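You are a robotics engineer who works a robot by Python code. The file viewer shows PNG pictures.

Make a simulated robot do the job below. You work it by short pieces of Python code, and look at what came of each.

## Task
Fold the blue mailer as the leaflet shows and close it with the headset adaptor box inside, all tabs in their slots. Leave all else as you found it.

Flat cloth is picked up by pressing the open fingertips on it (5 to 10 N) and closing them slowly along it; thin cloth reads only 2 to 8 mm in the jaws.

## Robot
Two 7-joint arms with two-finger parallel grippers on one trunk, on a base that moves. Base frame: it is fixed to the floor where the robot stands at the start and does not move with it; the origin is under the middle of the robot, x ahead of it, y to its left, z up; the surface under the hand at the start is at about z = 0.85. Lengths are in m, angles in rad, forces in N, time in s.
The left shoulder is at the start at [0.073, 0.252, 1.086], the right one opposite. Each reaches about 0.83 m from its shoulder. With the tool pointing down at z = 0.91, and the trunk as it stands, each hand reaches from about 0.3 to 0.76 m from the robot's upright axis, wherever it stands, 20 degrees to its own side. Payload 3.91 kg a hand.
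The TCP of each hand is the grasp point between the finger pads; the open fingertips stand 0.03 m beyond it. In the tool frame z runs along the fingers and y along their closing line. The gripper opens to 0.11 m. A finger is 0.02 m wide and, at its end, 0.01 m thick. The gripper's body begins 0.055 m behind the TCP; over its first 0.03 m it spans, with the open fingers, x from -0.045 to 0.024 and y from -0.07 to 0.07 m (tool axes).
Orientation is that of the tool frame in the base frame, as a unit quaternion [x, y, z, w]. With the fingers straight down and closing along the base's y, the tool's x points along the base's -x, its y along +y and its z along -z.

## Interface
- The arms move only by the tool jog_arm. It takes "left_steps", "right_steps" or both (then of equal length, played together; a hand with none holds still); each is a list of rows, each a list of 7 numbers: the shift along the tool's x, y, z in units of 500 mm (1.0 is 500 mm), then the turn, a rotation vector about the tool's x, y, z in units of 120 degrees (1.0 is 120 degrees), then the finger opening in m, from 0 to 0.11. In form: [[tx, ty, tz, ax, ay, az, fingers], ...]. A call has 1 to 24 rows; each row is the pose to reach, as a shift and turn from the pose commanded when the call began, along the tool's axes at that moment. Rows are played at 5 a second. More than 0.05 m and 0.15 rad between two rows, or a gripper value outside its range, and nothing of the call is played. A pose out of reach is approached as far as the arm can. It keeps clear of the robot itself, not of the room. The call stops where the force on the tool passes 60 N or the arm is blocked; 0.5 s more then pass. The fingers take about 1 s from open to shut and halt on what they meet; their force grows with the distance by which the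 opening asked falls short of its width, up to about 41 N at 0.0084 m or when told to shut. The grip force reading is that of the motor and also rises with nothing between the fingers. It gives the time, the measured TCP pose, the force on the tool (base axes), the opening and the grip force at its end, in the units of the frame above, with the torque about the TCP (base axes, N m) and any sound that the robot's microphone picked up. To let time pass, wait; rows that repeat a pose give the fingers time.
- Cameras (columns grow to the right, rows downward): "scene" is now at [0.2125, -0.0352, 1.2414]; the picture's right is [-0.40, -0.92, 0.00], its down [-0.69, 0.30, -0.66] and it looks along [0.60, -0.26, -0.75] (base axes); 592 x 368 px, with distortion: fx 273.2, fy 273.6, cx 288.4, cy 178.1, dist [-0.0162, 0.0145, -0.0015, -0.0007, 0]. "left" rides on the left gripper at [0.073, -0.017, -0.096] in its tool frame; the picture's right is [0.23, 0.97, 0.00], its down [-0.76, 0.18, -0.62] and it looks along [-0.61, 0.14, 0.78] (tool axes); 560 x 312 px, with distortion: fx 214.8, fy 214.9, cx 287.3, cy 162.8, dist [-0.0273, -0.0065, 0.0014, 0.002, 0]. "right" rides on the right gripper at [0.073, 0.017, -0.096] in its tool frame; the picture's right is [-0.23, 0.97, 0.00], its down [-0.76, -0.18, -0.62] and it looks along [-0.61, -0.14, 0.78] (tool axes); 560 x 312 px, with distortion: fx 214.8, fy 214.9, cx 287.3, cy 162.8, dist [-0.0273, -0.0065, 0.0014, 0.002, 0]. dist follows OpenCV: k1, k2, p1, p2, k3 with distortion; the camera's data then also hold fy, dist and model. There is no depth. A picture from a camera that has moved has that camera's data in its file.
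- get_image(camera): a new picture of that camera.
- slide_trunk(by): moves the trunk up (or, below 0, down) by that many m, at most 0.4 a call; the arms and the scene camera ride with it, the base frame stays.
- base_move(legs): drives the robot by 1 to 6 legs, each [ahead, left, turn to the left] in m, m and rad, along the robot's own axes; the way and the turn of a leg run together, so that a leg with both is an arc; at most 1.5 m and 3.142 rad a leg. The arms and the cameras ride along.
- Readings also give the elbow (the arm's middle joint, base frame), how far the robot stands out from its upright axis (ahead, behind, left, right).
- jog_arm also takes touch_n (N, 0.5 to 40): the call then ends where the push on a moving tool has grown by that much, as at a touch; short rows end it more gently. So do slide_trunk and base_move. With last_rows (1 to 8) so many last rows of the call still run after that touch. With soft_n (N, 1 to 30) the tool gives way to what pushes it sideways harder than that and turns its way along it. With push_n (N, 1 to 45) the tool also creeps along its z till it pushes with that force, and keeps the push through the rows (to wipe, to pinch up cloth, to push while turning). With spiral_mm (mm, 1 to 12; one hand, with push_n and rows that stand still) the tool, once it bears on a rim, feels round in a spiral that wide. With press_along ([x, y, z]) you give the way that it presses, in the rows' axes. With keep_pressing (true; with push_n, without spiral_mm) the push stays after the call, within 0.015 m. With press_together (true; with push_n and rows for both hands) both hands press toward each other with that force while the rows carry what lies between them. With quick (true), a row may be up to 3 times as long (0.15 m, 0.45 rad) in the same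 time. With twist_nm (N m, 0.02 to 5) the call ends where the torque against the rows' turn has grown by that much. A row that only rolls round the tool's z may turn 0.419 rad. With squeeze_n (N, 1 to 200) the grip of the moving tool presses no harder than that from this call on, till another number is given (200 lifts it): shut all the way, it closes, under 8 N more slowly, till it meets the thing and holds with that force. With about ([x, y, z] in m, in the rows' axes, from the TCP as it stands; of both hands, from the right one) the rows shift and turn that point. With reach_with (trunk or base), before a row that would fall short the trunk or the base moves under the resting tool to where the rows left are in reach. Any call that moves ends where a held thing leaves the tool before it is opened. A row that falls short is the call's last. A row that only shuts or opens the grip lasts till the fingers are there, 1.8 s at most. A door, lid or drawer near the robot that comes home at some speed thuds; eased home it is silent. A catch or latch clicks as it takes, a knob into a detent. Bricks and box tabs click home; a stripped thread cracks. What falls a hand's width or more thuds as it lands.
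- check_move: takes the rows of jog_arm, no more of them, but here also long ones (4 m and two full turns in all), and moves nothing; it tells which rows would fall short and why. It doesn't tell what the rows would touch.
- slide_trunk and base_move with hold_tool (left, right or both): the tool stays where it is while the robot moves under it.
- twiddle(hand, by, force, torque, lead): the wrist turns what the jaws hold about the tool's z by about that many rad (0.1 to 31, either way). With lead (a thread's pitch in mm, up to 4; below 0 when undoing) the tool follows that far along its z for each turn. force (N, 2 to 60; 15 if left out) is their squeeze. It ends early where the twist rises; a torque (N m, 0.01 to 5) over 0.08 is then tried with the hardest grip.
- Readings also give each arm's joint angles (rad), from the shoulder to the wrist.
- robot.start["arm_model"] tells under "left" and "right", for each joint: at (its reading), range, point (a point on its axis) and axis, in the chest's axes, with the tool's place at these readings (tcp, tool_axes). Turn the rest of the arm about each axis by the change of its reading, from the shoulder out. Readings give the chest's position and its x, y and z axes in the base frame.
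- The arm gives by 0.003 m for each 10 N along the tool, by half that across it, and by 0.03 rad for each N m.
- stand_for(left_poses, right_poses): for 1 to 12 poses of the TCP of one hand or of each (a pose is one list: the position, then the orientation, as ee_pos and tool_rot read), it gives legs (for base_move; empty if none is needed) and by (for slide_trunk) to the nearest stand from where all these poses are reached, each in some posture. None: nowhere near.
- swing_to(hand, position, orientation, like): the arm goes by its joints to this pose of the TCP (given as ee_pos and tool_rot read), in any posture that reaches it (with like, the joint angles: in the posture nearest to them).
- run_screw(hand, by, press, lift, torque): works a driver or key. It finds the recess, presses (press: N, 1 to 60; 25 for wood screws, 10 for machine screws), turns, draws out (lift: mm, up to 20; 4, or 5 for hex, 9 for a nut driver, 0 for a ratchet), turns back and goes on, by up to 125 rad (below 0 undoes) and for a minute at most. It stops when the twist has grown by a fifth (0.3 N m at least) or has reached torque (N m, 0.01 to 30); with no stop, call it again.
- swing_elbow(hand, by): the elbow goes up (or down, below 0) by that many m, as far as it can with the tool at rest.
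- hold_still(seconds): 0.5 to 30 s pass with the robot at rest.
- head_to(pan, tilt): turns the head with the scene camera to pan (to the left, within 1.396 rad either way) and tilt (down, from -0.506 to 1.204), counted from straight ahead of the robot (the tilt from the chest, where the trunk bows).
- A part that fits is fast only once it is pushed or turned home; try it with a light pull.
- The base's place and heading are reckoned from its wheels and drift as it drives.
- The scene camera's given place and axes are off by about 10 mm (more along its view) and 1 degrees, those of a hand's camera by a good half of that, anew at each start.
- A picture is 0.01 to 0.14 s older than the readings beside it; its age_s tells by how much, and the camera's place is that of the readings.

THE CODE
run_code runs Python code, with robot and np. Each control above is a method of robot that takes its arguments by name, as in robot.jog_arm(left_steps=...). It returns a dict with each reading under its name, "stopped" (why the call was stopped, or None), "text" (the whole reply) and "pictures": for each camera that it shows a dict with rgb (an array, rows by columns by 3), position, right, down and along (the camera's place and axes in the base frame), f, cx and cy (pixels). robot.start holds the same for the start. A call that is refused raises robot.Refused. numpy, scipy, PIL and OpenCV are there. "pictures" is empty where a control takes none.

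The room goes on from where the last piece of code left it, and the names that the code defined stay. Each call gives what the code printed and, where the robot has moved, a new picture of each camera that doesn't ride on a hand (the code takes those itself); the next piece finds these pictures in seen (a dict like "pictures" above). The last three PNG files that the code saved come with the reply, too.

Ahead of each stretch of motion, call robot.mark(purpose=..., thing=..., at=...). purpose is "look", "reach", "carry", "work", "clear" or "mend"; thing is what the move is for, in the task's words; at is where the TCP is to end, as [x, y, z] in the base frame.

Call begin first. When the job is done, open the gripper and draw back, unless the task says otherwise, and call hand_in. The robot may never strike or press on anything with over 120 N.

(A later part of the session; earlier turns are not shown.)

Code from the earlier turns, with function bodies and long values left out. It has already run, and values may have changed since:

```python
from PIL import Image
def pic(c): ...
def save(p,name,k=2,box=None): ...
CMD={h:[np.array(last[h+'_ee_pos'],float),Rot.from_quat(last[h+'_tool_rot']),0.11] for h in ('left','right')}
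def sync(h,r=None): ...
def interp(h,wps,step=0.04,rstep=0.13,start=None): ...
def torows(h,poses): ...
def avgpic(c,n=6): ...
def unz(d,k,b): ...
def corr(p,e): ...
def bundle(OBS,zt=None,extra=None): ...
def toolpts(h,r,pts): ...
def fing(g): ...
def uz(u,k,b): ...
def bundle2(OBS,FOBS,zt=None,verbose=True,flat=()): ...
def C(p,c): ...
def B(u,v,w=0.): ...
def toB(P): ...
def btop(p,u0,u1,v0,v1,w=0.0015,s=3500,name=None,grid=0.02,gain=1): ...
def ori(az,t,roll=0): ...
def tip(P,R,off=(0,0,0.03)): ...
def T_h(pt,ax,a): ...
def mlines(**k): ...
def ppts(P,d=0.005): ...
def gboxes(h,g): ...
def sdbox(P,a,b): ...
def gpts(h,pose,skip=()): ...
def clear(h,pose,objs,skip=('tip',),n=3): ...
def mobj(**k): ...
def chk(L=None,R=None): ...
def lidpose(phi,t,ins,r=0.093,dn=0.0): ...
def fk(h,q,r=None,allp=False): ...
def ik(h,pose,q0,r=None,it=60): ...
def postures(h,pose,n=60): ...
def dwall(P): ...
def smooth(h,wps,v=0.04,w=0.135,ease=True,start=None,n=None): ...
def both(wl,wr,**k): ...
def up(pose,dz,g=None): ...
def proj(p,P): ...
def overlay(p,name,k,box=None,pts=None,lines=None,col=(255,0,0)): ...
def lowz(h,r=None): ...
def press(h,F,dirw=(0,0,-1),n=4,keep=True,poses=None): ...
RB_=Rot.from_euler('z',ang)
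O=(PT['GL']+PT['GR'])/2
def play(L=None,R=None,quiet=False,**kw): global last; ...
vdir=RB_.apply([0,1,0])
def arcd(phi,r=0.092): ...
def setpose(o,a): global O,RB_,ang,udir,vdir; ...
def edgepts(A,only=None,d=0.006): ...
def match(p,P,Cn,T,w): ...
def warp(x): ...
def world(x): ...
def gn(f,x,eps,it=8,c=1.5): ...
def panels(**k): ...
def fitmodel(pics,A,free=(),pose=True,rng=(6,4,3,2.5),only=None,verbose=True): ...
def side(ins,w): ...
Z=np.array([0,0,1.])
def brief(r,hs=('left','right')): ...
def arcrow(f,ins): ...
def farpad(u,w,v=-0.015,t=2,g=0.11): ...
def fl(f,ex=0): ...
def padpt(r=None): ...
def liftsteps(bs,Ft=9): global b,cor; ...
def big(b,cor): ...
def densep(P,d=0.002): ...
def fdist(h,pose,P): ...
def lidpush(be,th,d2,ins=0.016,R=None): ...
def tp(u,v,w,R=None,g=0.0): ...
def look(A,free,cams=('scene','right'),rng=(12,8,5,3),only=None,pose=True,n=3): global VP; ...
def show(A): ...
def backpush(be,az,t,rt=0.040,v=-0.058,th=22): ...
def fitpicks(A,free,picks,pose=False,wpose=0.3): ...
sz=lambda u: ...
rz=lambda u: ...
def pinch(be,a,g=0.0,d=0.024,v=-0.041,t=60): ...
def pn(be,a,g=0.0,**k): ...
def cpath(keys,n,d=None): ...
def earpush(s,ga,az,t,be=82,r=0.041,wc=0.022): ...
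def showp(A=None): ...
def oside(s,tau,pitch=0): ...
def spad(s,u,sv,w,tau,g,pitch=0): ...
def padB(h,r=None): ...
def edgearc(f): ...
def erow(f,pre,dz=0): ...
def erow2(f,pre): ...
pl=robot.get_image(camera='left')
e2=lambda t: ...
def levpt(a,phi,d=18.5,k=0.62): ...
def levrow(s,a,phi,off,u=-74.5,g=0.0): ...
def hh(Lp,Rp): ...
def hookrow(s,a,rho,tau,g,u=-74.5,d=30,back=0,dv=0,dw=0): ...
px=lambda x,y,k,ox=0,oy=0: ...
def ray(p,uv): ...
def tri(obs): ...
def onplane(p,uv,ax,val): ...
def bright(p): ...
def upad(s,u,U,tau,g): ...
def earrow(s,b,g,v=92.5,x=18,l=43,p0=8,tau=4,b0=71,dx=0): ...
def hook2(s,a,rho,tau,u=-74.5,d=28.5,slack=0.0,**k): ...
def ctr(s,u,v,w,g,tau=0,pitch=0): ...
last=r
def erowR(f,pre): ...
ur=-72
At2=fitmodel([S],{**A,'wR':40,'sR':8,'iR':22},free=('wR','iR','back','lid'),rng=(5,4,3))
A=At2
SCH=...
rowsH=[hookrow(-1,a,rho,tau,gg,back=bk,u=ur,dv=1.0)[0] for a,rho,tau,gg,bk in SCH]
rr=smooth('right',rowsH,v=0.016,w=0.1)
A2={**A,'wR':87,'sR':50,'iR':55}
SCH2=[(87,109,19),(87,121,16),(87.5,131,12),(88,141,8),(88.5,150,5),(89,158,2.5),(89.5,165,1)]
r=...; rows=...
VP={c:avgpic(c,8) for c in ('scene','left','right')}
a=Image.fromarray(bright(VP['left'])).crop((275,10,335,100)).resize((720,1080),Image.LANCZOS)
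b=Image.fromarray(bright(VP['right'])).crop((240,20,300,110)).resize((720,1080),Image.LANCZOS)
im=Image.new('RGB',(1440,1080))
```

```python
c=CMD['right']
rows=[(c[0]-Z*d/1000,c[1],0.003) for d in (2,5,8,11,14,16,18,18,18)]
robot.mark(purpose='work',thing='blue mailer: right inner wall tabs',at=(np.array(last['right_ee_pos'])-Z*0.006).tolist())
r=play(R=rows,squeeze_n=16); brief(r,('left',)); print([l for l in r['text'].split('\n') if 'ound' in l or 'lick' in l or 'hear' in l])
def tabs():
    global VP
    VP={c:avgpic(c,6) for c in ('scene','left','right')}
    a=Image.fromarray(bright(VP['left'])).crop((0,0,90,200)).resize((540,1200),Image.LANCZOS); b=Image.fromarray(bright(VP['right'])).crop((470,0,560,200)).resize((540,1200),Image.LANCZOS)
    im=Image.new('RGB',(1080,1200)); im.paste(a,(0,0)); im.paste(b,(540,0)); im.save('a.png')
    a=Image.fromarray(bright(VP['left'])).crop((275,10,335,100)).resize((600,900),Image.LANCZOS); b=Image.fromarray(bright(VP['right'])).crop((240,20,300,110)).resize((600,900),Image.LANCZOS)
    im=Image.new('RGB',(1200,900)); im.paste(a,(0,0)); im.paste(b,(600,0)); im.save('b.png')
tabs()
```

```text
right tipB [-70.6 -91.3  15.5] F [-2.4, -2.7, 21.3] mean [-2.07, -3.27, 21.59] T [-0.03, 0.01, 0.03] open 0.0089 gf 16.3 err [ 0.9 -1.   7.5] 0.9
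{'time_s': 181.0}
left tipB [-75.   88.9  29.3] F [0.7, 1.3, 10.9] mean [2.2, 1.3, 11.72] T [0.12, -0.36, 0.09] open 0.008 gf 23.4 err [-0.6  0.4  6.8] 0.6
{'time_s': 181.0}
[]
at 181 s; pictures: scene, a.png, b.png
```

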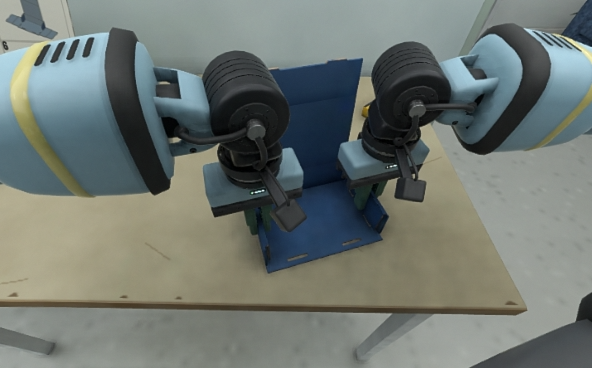

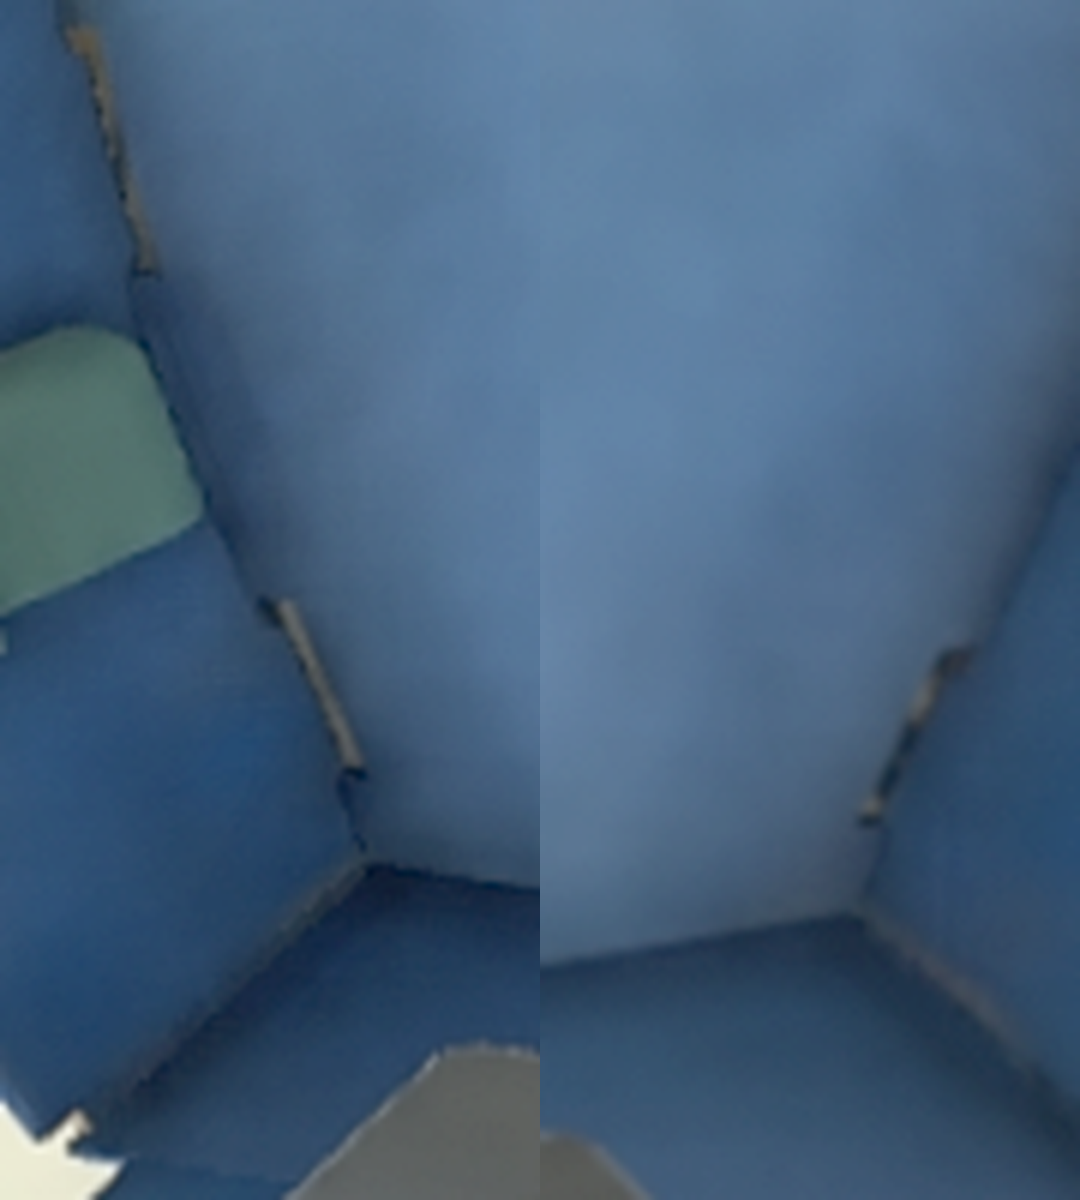

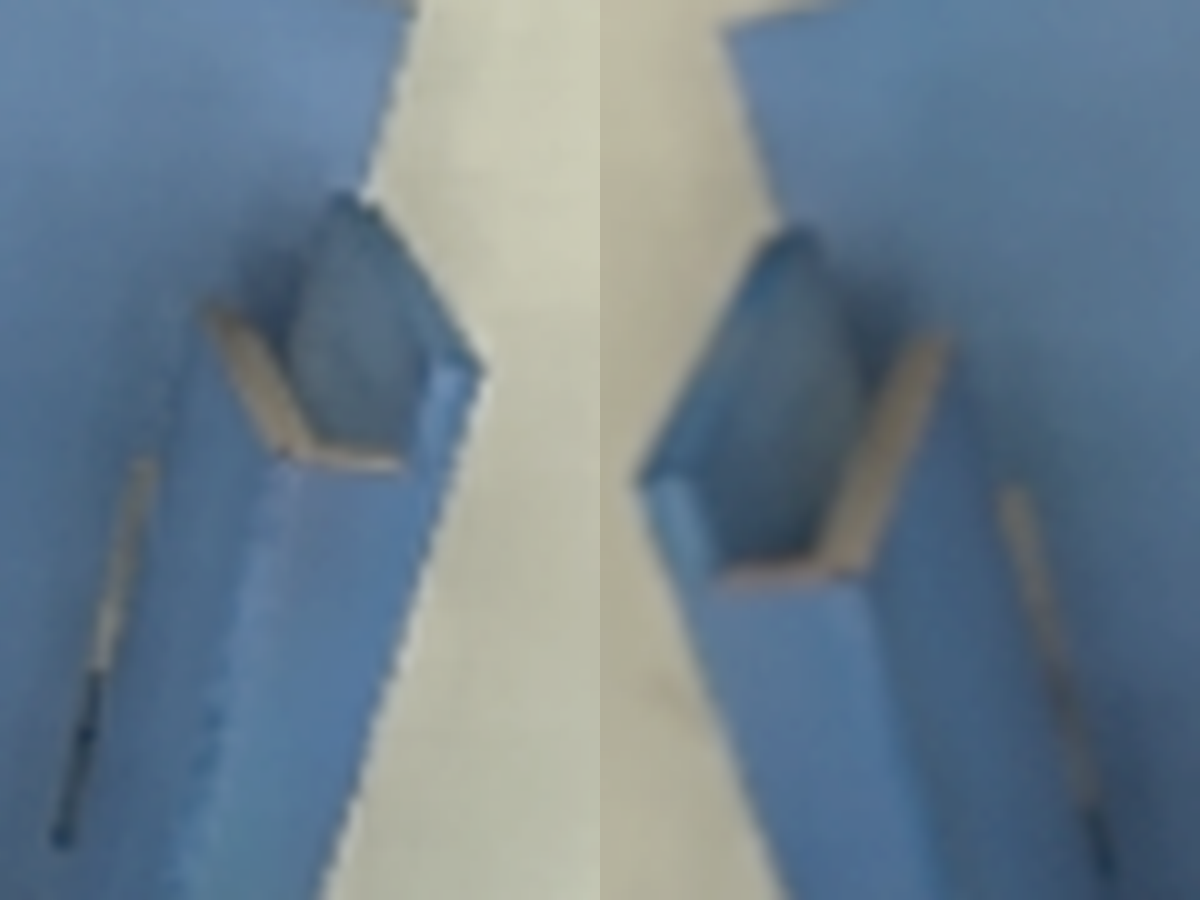

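```python
from scipy.ndimage import map_coordinates
def rect(p,u0,u1,v0,v1,w,res=0.1):
    us=np.arange(u0,u1,res); vs=np.arange(v0,v1,res); U,V=np.meshgrid(us,vs,indexing='ij')
    P=O+RB_.apply(np.c_[U.ravel(),V.ravel(),np.full(U.size,w)]/1000); uv=proj(p,P)
    im=np.stack([map_coordinates(p['rgb'][...,k].astype(float),[uv[:,1],uv[:,0]],order=3,mode='nearest') for k in range(3)],-1).reshape(len(us),len(vs),3)
    return im,us,vs
def rsave(ims,name):
    out=[]
    for im,us,vs in ims:
        a=np.clip((np.clip(im,0,255)/255)**0.6*300,0,255).astype(np.uint8).copy()
        for j,v in enumerate(vs):
            if abs(v-round(v))<1e-3: a[:(30 if round(v)%10==0 else 18 if round(v)%5==0 else 8),j]=(255,0,0)
        out+= [a,np.full((a.shape[0],12,3),255,np.uint8)]
    Image.fromarray(np.concatenate(out,1)).save(name)
P119=C(pl['pictures']['left'],'left'); Rn=C(VP['right'],'right'); Ln=C(VP['left'],'left')
rsave([rect(P119,-145,-70,74,104,2.1,0.0625),rect(Ln,-145,-70,74,104,2.1,0.0625),rect(Rn,-145,-70,-104,-74,2.1,0.0625)],'a.png')
```

```text
at 181 s; pictures: a.png
```

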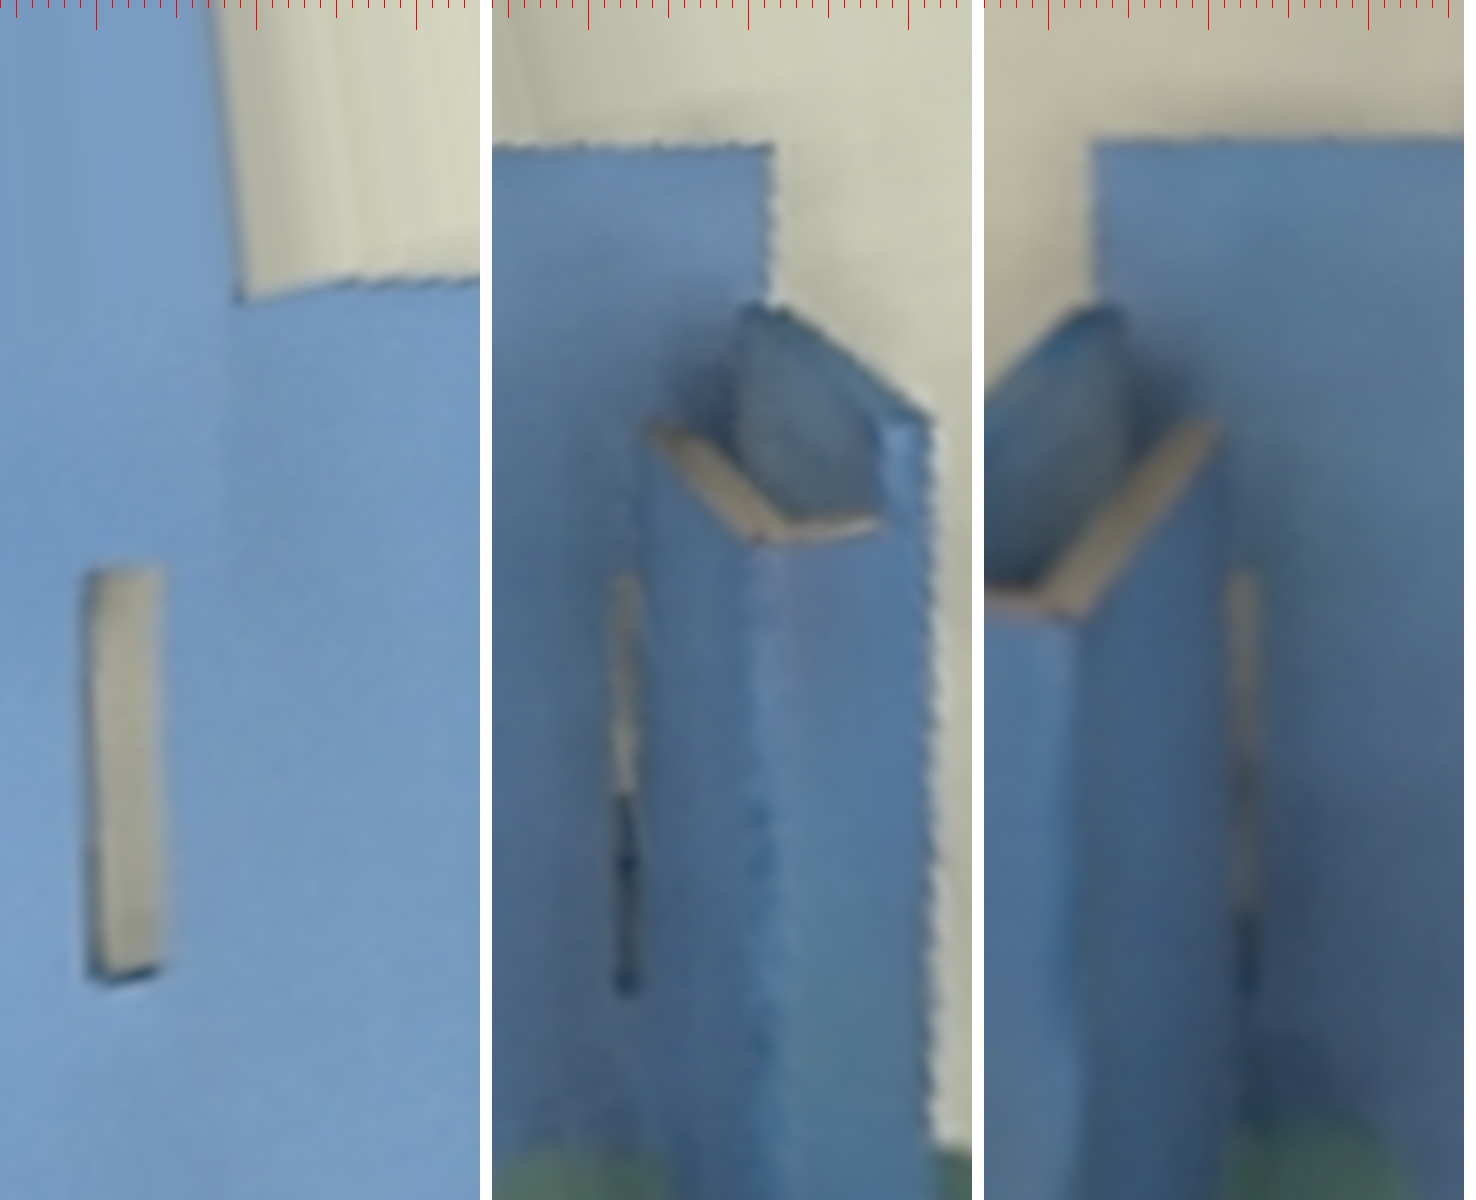

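```python
def rectv(p,u0,u1,w0,w1,v,res=0.1):
    ws=np.arange(w0,w1,res); us=np.arange(u0,u1,res); U,Wg=np.meshgrid(us,ws,indexing='ij')
    P=O+RB_.apply(np.c_[U.ravel(),np.full(U.size,v),Wg.ravel()]/1000); uv=proj(p,P)
    im=np.stack([map_coordinates(p['rgb'][...,k].astype(float),[uv[:,1],uv[:,0]],order=3,mode='nearest') for k in range(3)],-1).reshape(len(us),len(ws),3)
    return im,us,ws
rsave([rectv(Ln,-115,10,-10,62,-85.3,0.1),rectv(Rn,-115,10,-10,62,85.3,0.1)],'a.png')
print(toB(Ln['position'])*1000,toB(Rn['position'])*1000)
```

```text
[-140.10672493   71.62949629  149.86406981] [-145.710123    -75.45605671  139.36531948]
at 181 s; pictures: a.png
```

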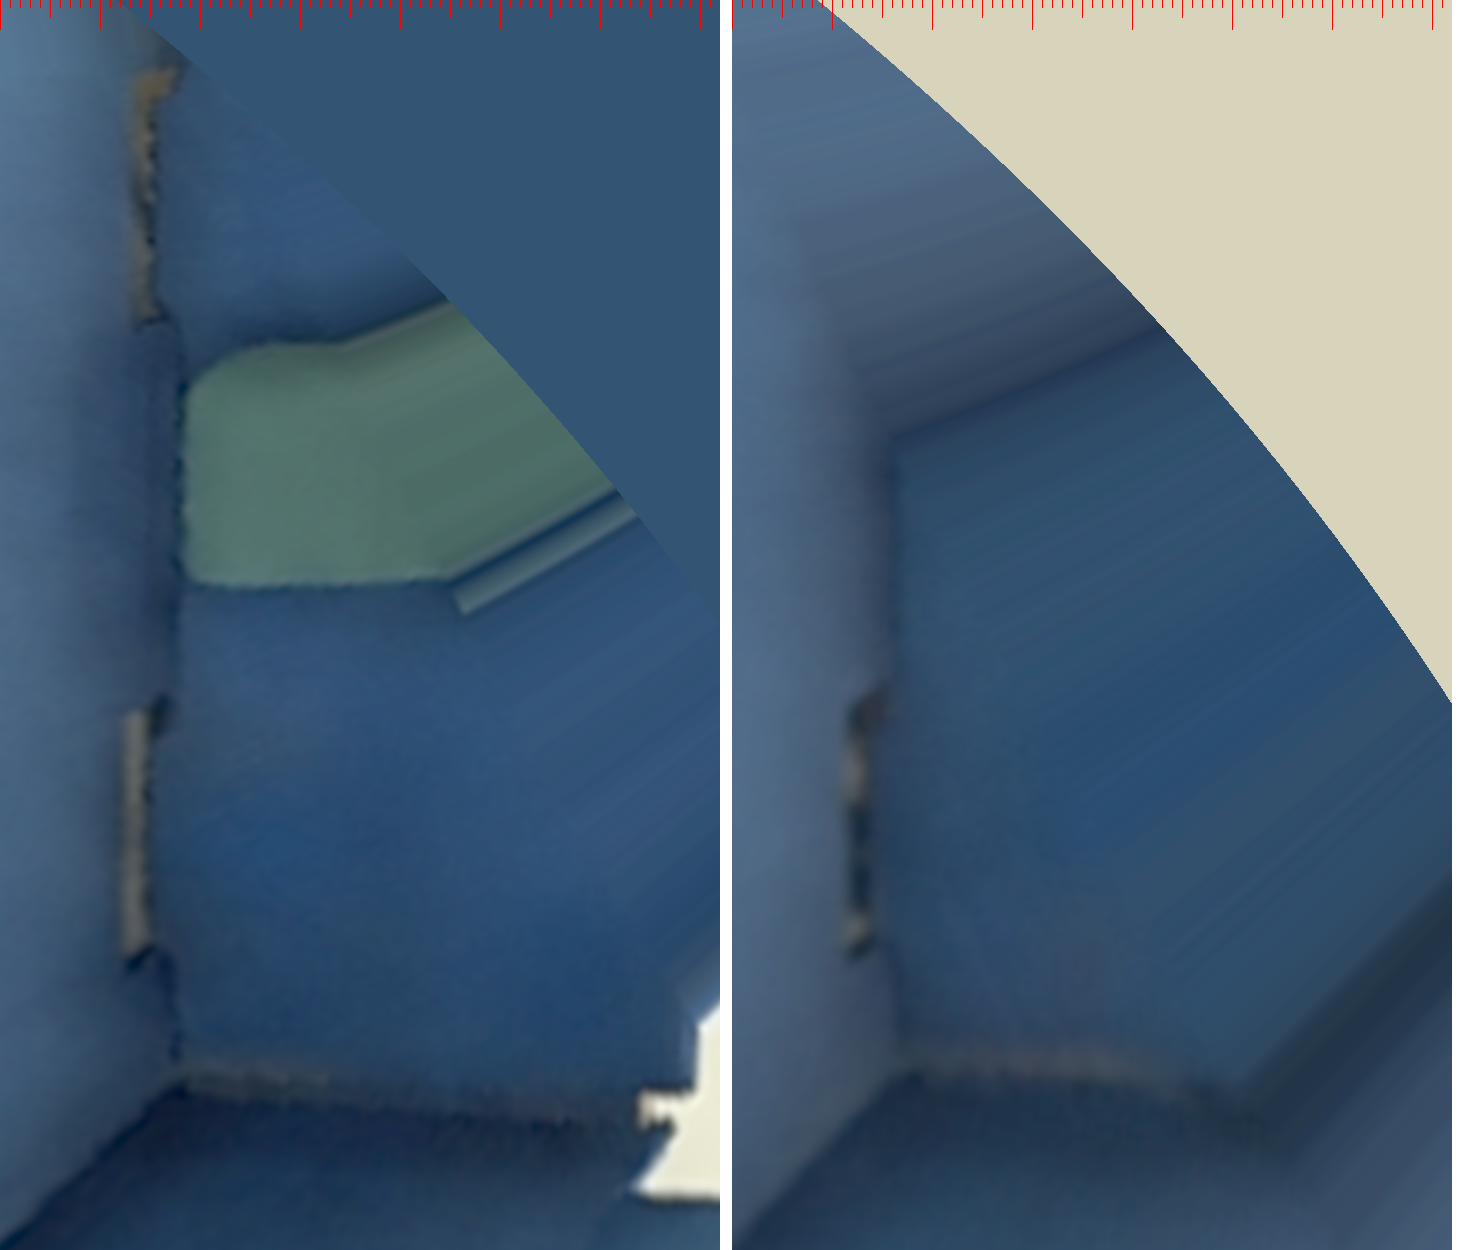

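```python
c=CMD['right']
rows=[(c[0]-Z*d/1000,c[1],0.0) for d in (0,0,3,6,9,11.5,13.5,15,15,15)]
robot.mark(purpose='work',thing='blue mailer: right inner wall tabs',at=(np.array(last['right_ee_pos'])-Z*0.003).tolist())
r=play(R=rows,squeeze_n=200); brief(r,('left',)); print([l for l in r['text'].split('\n') if not l.startswith(('left','right','chest','head','stands','robot','trunk'))])
tabs()
Ln=C(VP['left'],'left'); Rn=C(VP['right'],'right')
rsave([rectv(Ln,-115,10,-10,62,-85.3,0.1),rectv(Rn,-115,10,-10,62,85.3,0.1)],'a.png')
```

```text
right tipB [-69.5 -91.4  14.7] F [-2.1, -4.6, 53.8] mean [-2.25, -6.04, 53.59] T [-0.13, 0.17, 0.03] open 0.0082 gf 40.9 err [ 1.9 -1.  21.7] 1.2
{'time_s': 183.4}
left tipB [-75.   89.   29.3] F [3.5, -1.3, 10.1] mean [5.12, -0.62, 10.53] T [0.07, -0.42, 0.1] open 0.008 gf 23.8 err [-0.7  0.5  6.8] 0.5
{'time_s': 183.4}
['time_s: 183.4']
at 183 s; pictures: scene, b.png, a.png
```

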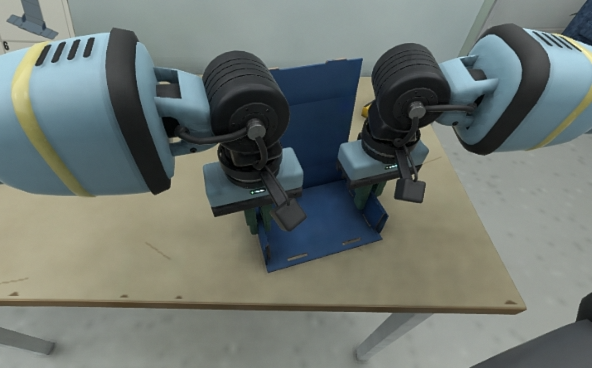

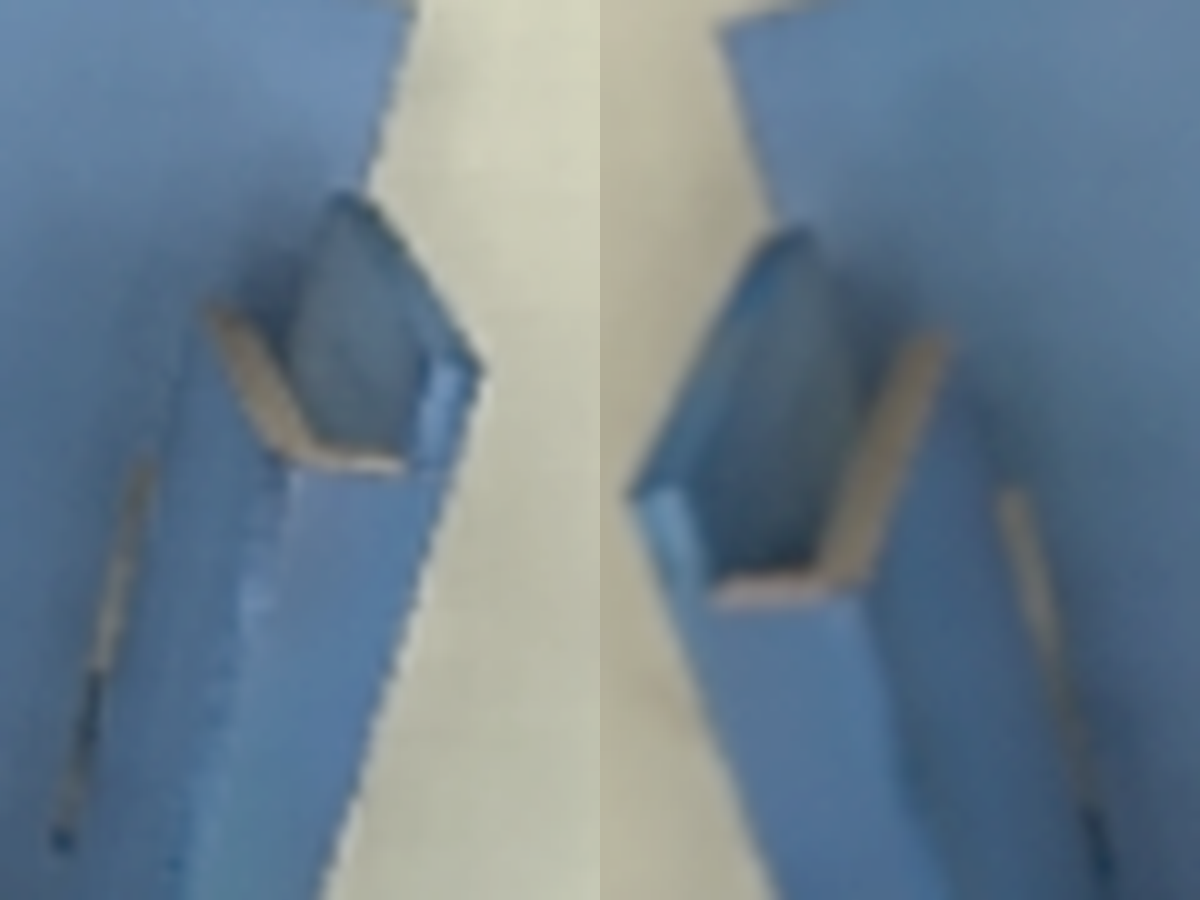

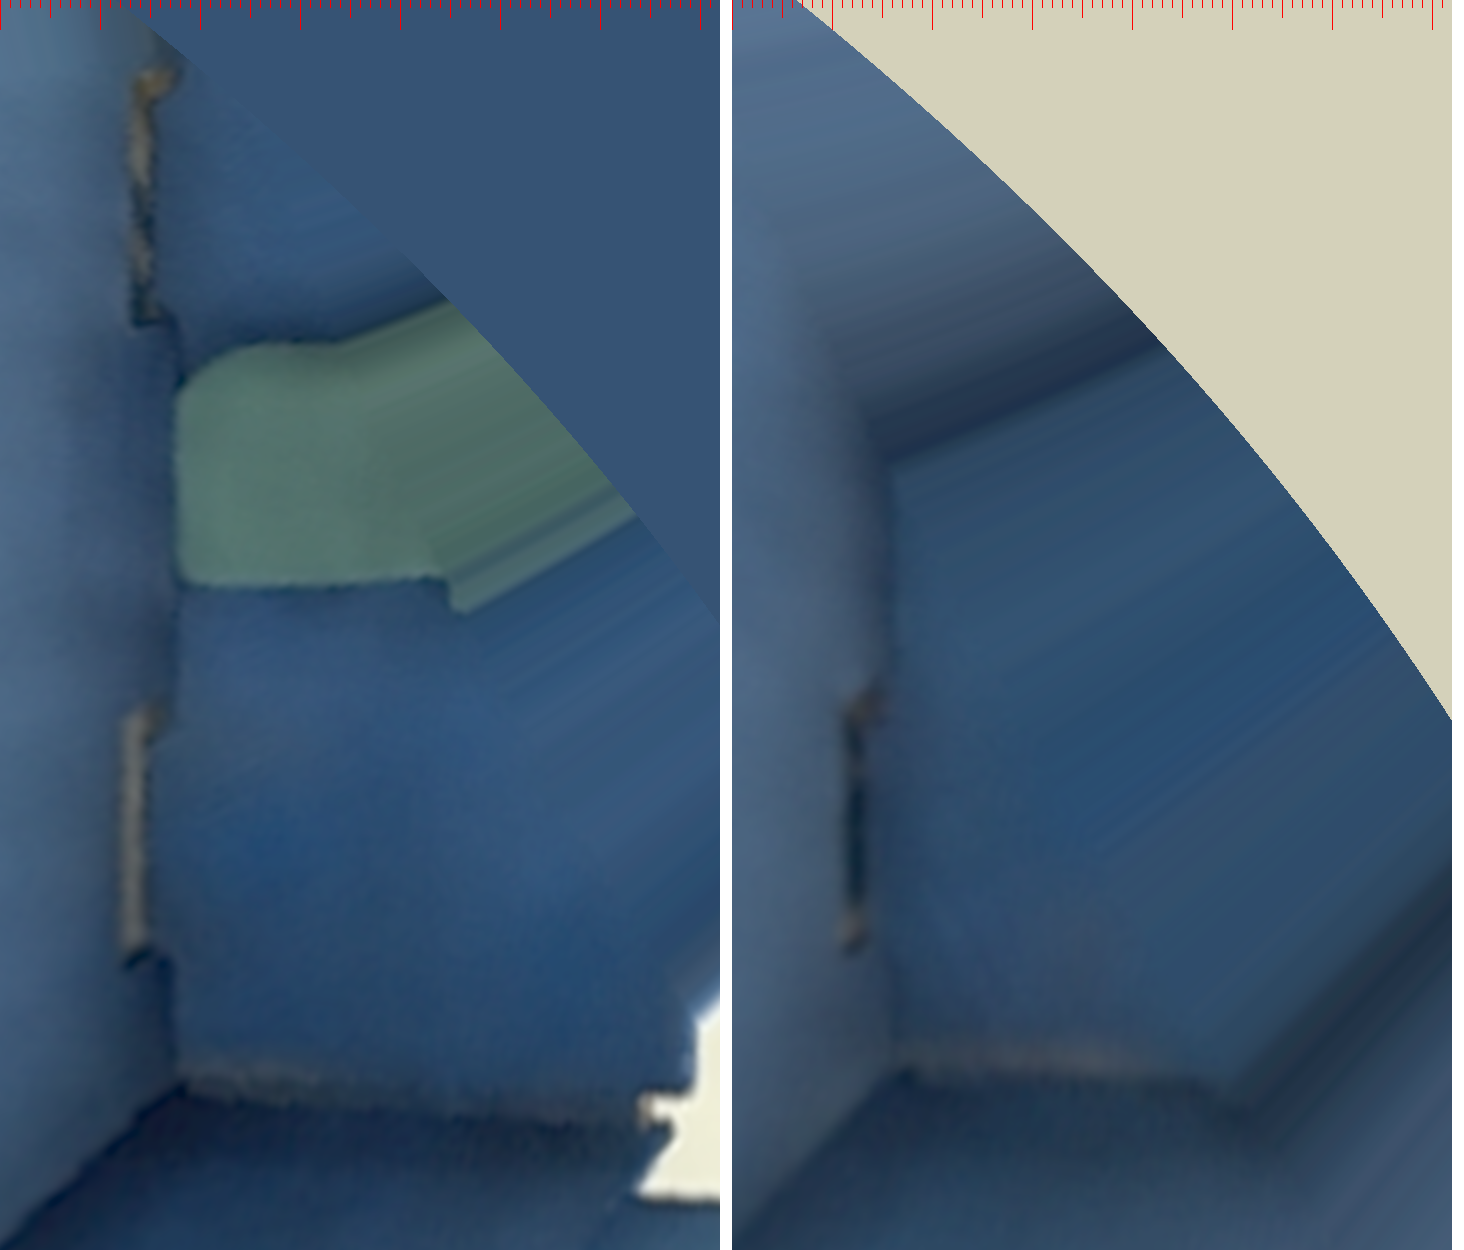

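```python
c=CMD['right']
r=play(R=[(c[0]+Z*d/1000+vdir*0.001*d/19,c[1],0.0) for d in (7,14,19)])
c=CMD['right']
r=play(R=[(c[0]-Z*d/1000,c[1],0.0) for d in (0,0,0,1,2,3,3,3)],squeeze_n=4); print([l for l in r['text'].split('\n') if not l.startswith(('left','right','chest','head','stands','robot','trunk'))])
tabs()
Ln=C(VP['left'],'left'); Rn=C(VP['right'],'right')
rsave([rectv(Ln,-115,10,-10,62,-85.3,0.1),rectv(Rn,-115,10,-10,62,85.3,0.1)],'a.png')
```

```text
right tipB [-71.7 -91.4  15.3] F [4.4, -1.7, 7.2] mean None T [-0.02, -0.52, 0.03] open 0.0082 gf 40.5 err [-0.3 -2.   3.3] 1.2
{'time_s': 184.3}
right tipB [-73.3 -90.6  10.2] F [1.1, -5.4, 6.9] mean [0.93, -4.77, 6.6] T [-0.01, -0.01, 0.01] open 0.0092 gf 5.1 err [-1.5 -1.2  1.2] 0.6
{'time_s': 186.0}
['time_s: 186.0']
at 186 s; pictures: scene, b.png, a.png
```

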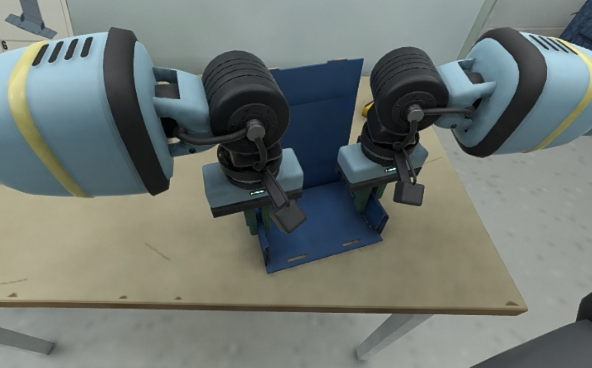

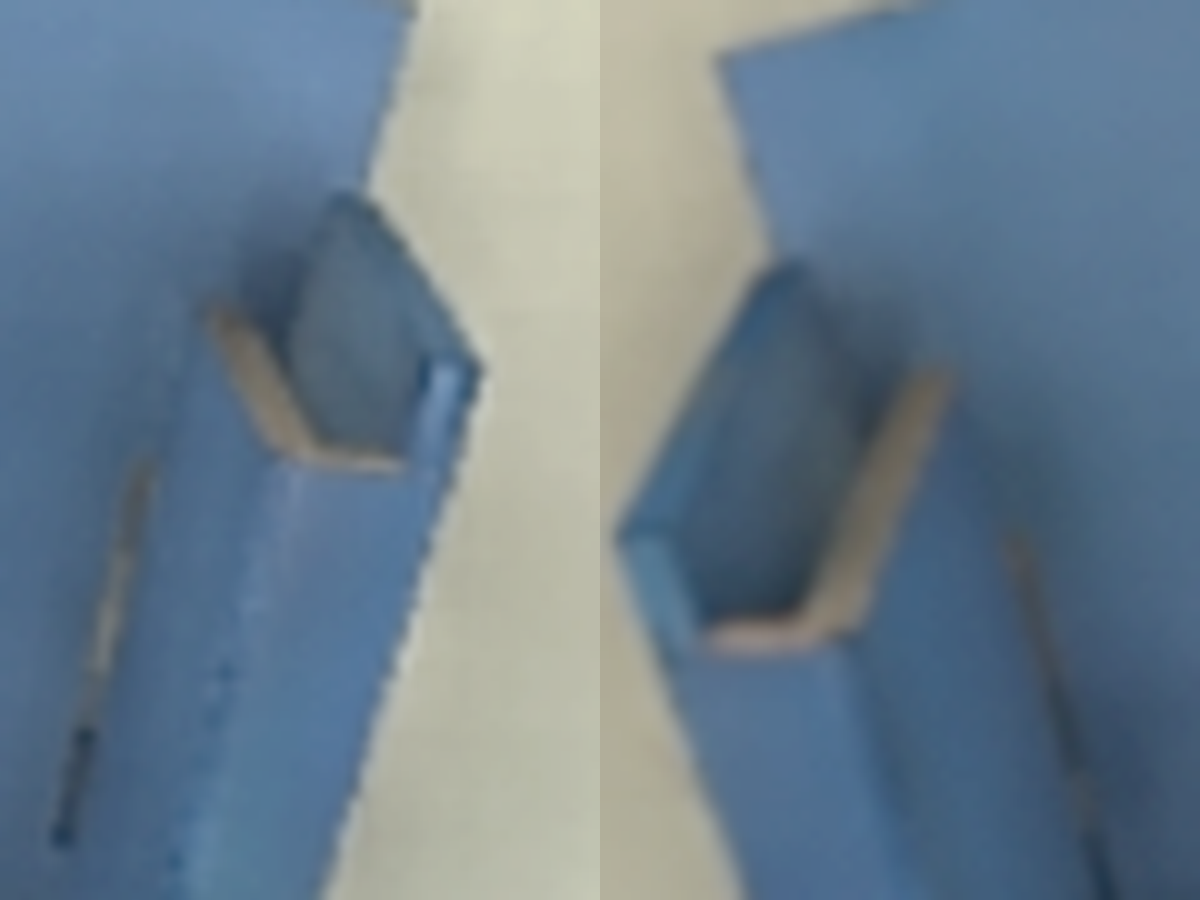

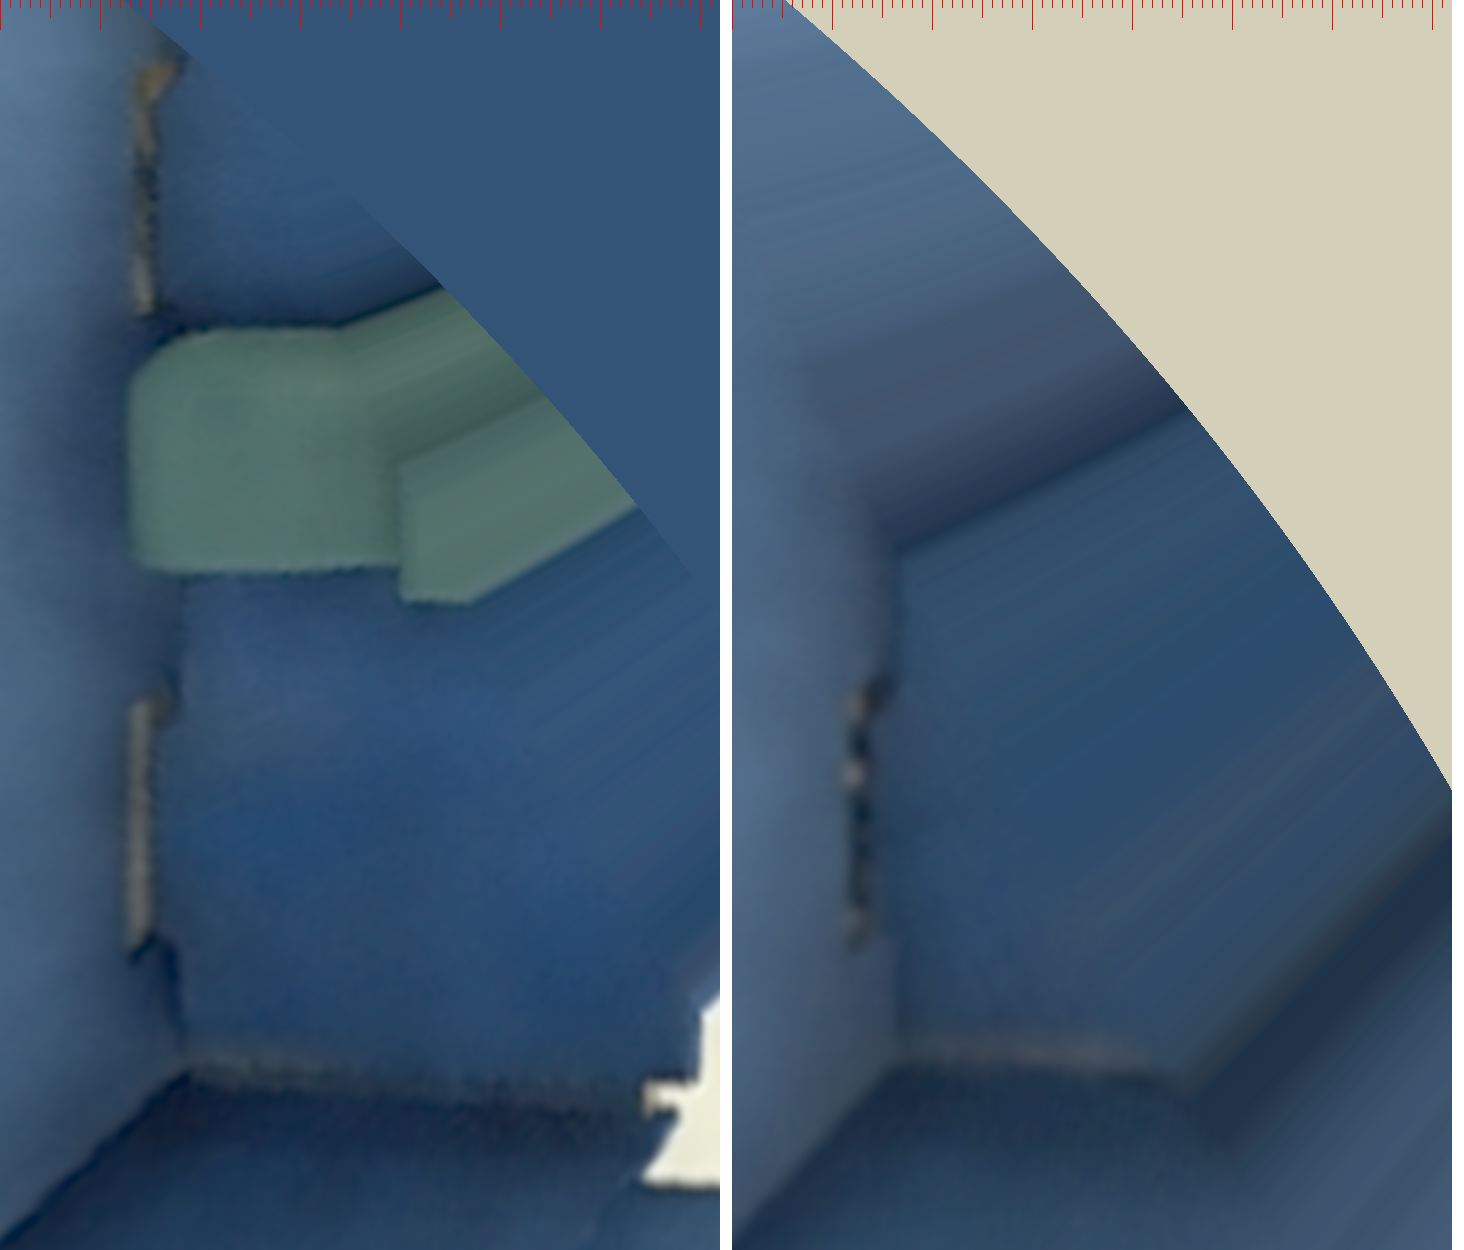

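```python
c=CMD['right']
robot.mark(purpose='work',thing='blue mailer: right inner wall tabs (check that they hold)',at=list(last['right_ee_pos']))
r=play(R=[(c[0]-vdir*0.001,c[1],gg) for gg in (0.013,0.017,0.017,0.017)],squeeze_n=200); print([l for l in r['text'].split('\n') if not l.startswith(('left','right','chest','head','stands','robot','trunk'))])
tabs()
Ln=C(VP['left'],'left'); Rn=C(VP['right'],'right')
rsave([rectv(Ln,-115,10,-10,62,-85.3,0.1),rect(Rn,-145,-20,-115,-65,2.1,0.1)],'a.png'); save(bright(VP['right']),'c.png',2.5)
```

```text
right tipB [-72.6 -90.2   7.5] F [0.9, 1.1, -0.4] mean [0.31, 1.49, -0.1] T [0.02, -0.02, 0.05] open 0.0171 gf 0.6 err [-0.7  0.3 -1.5] 0.5
{'time_s': 187.0}
['time_s: 187.0']
at 187 s; pictures: scene, b.png, a.png, c.png
```

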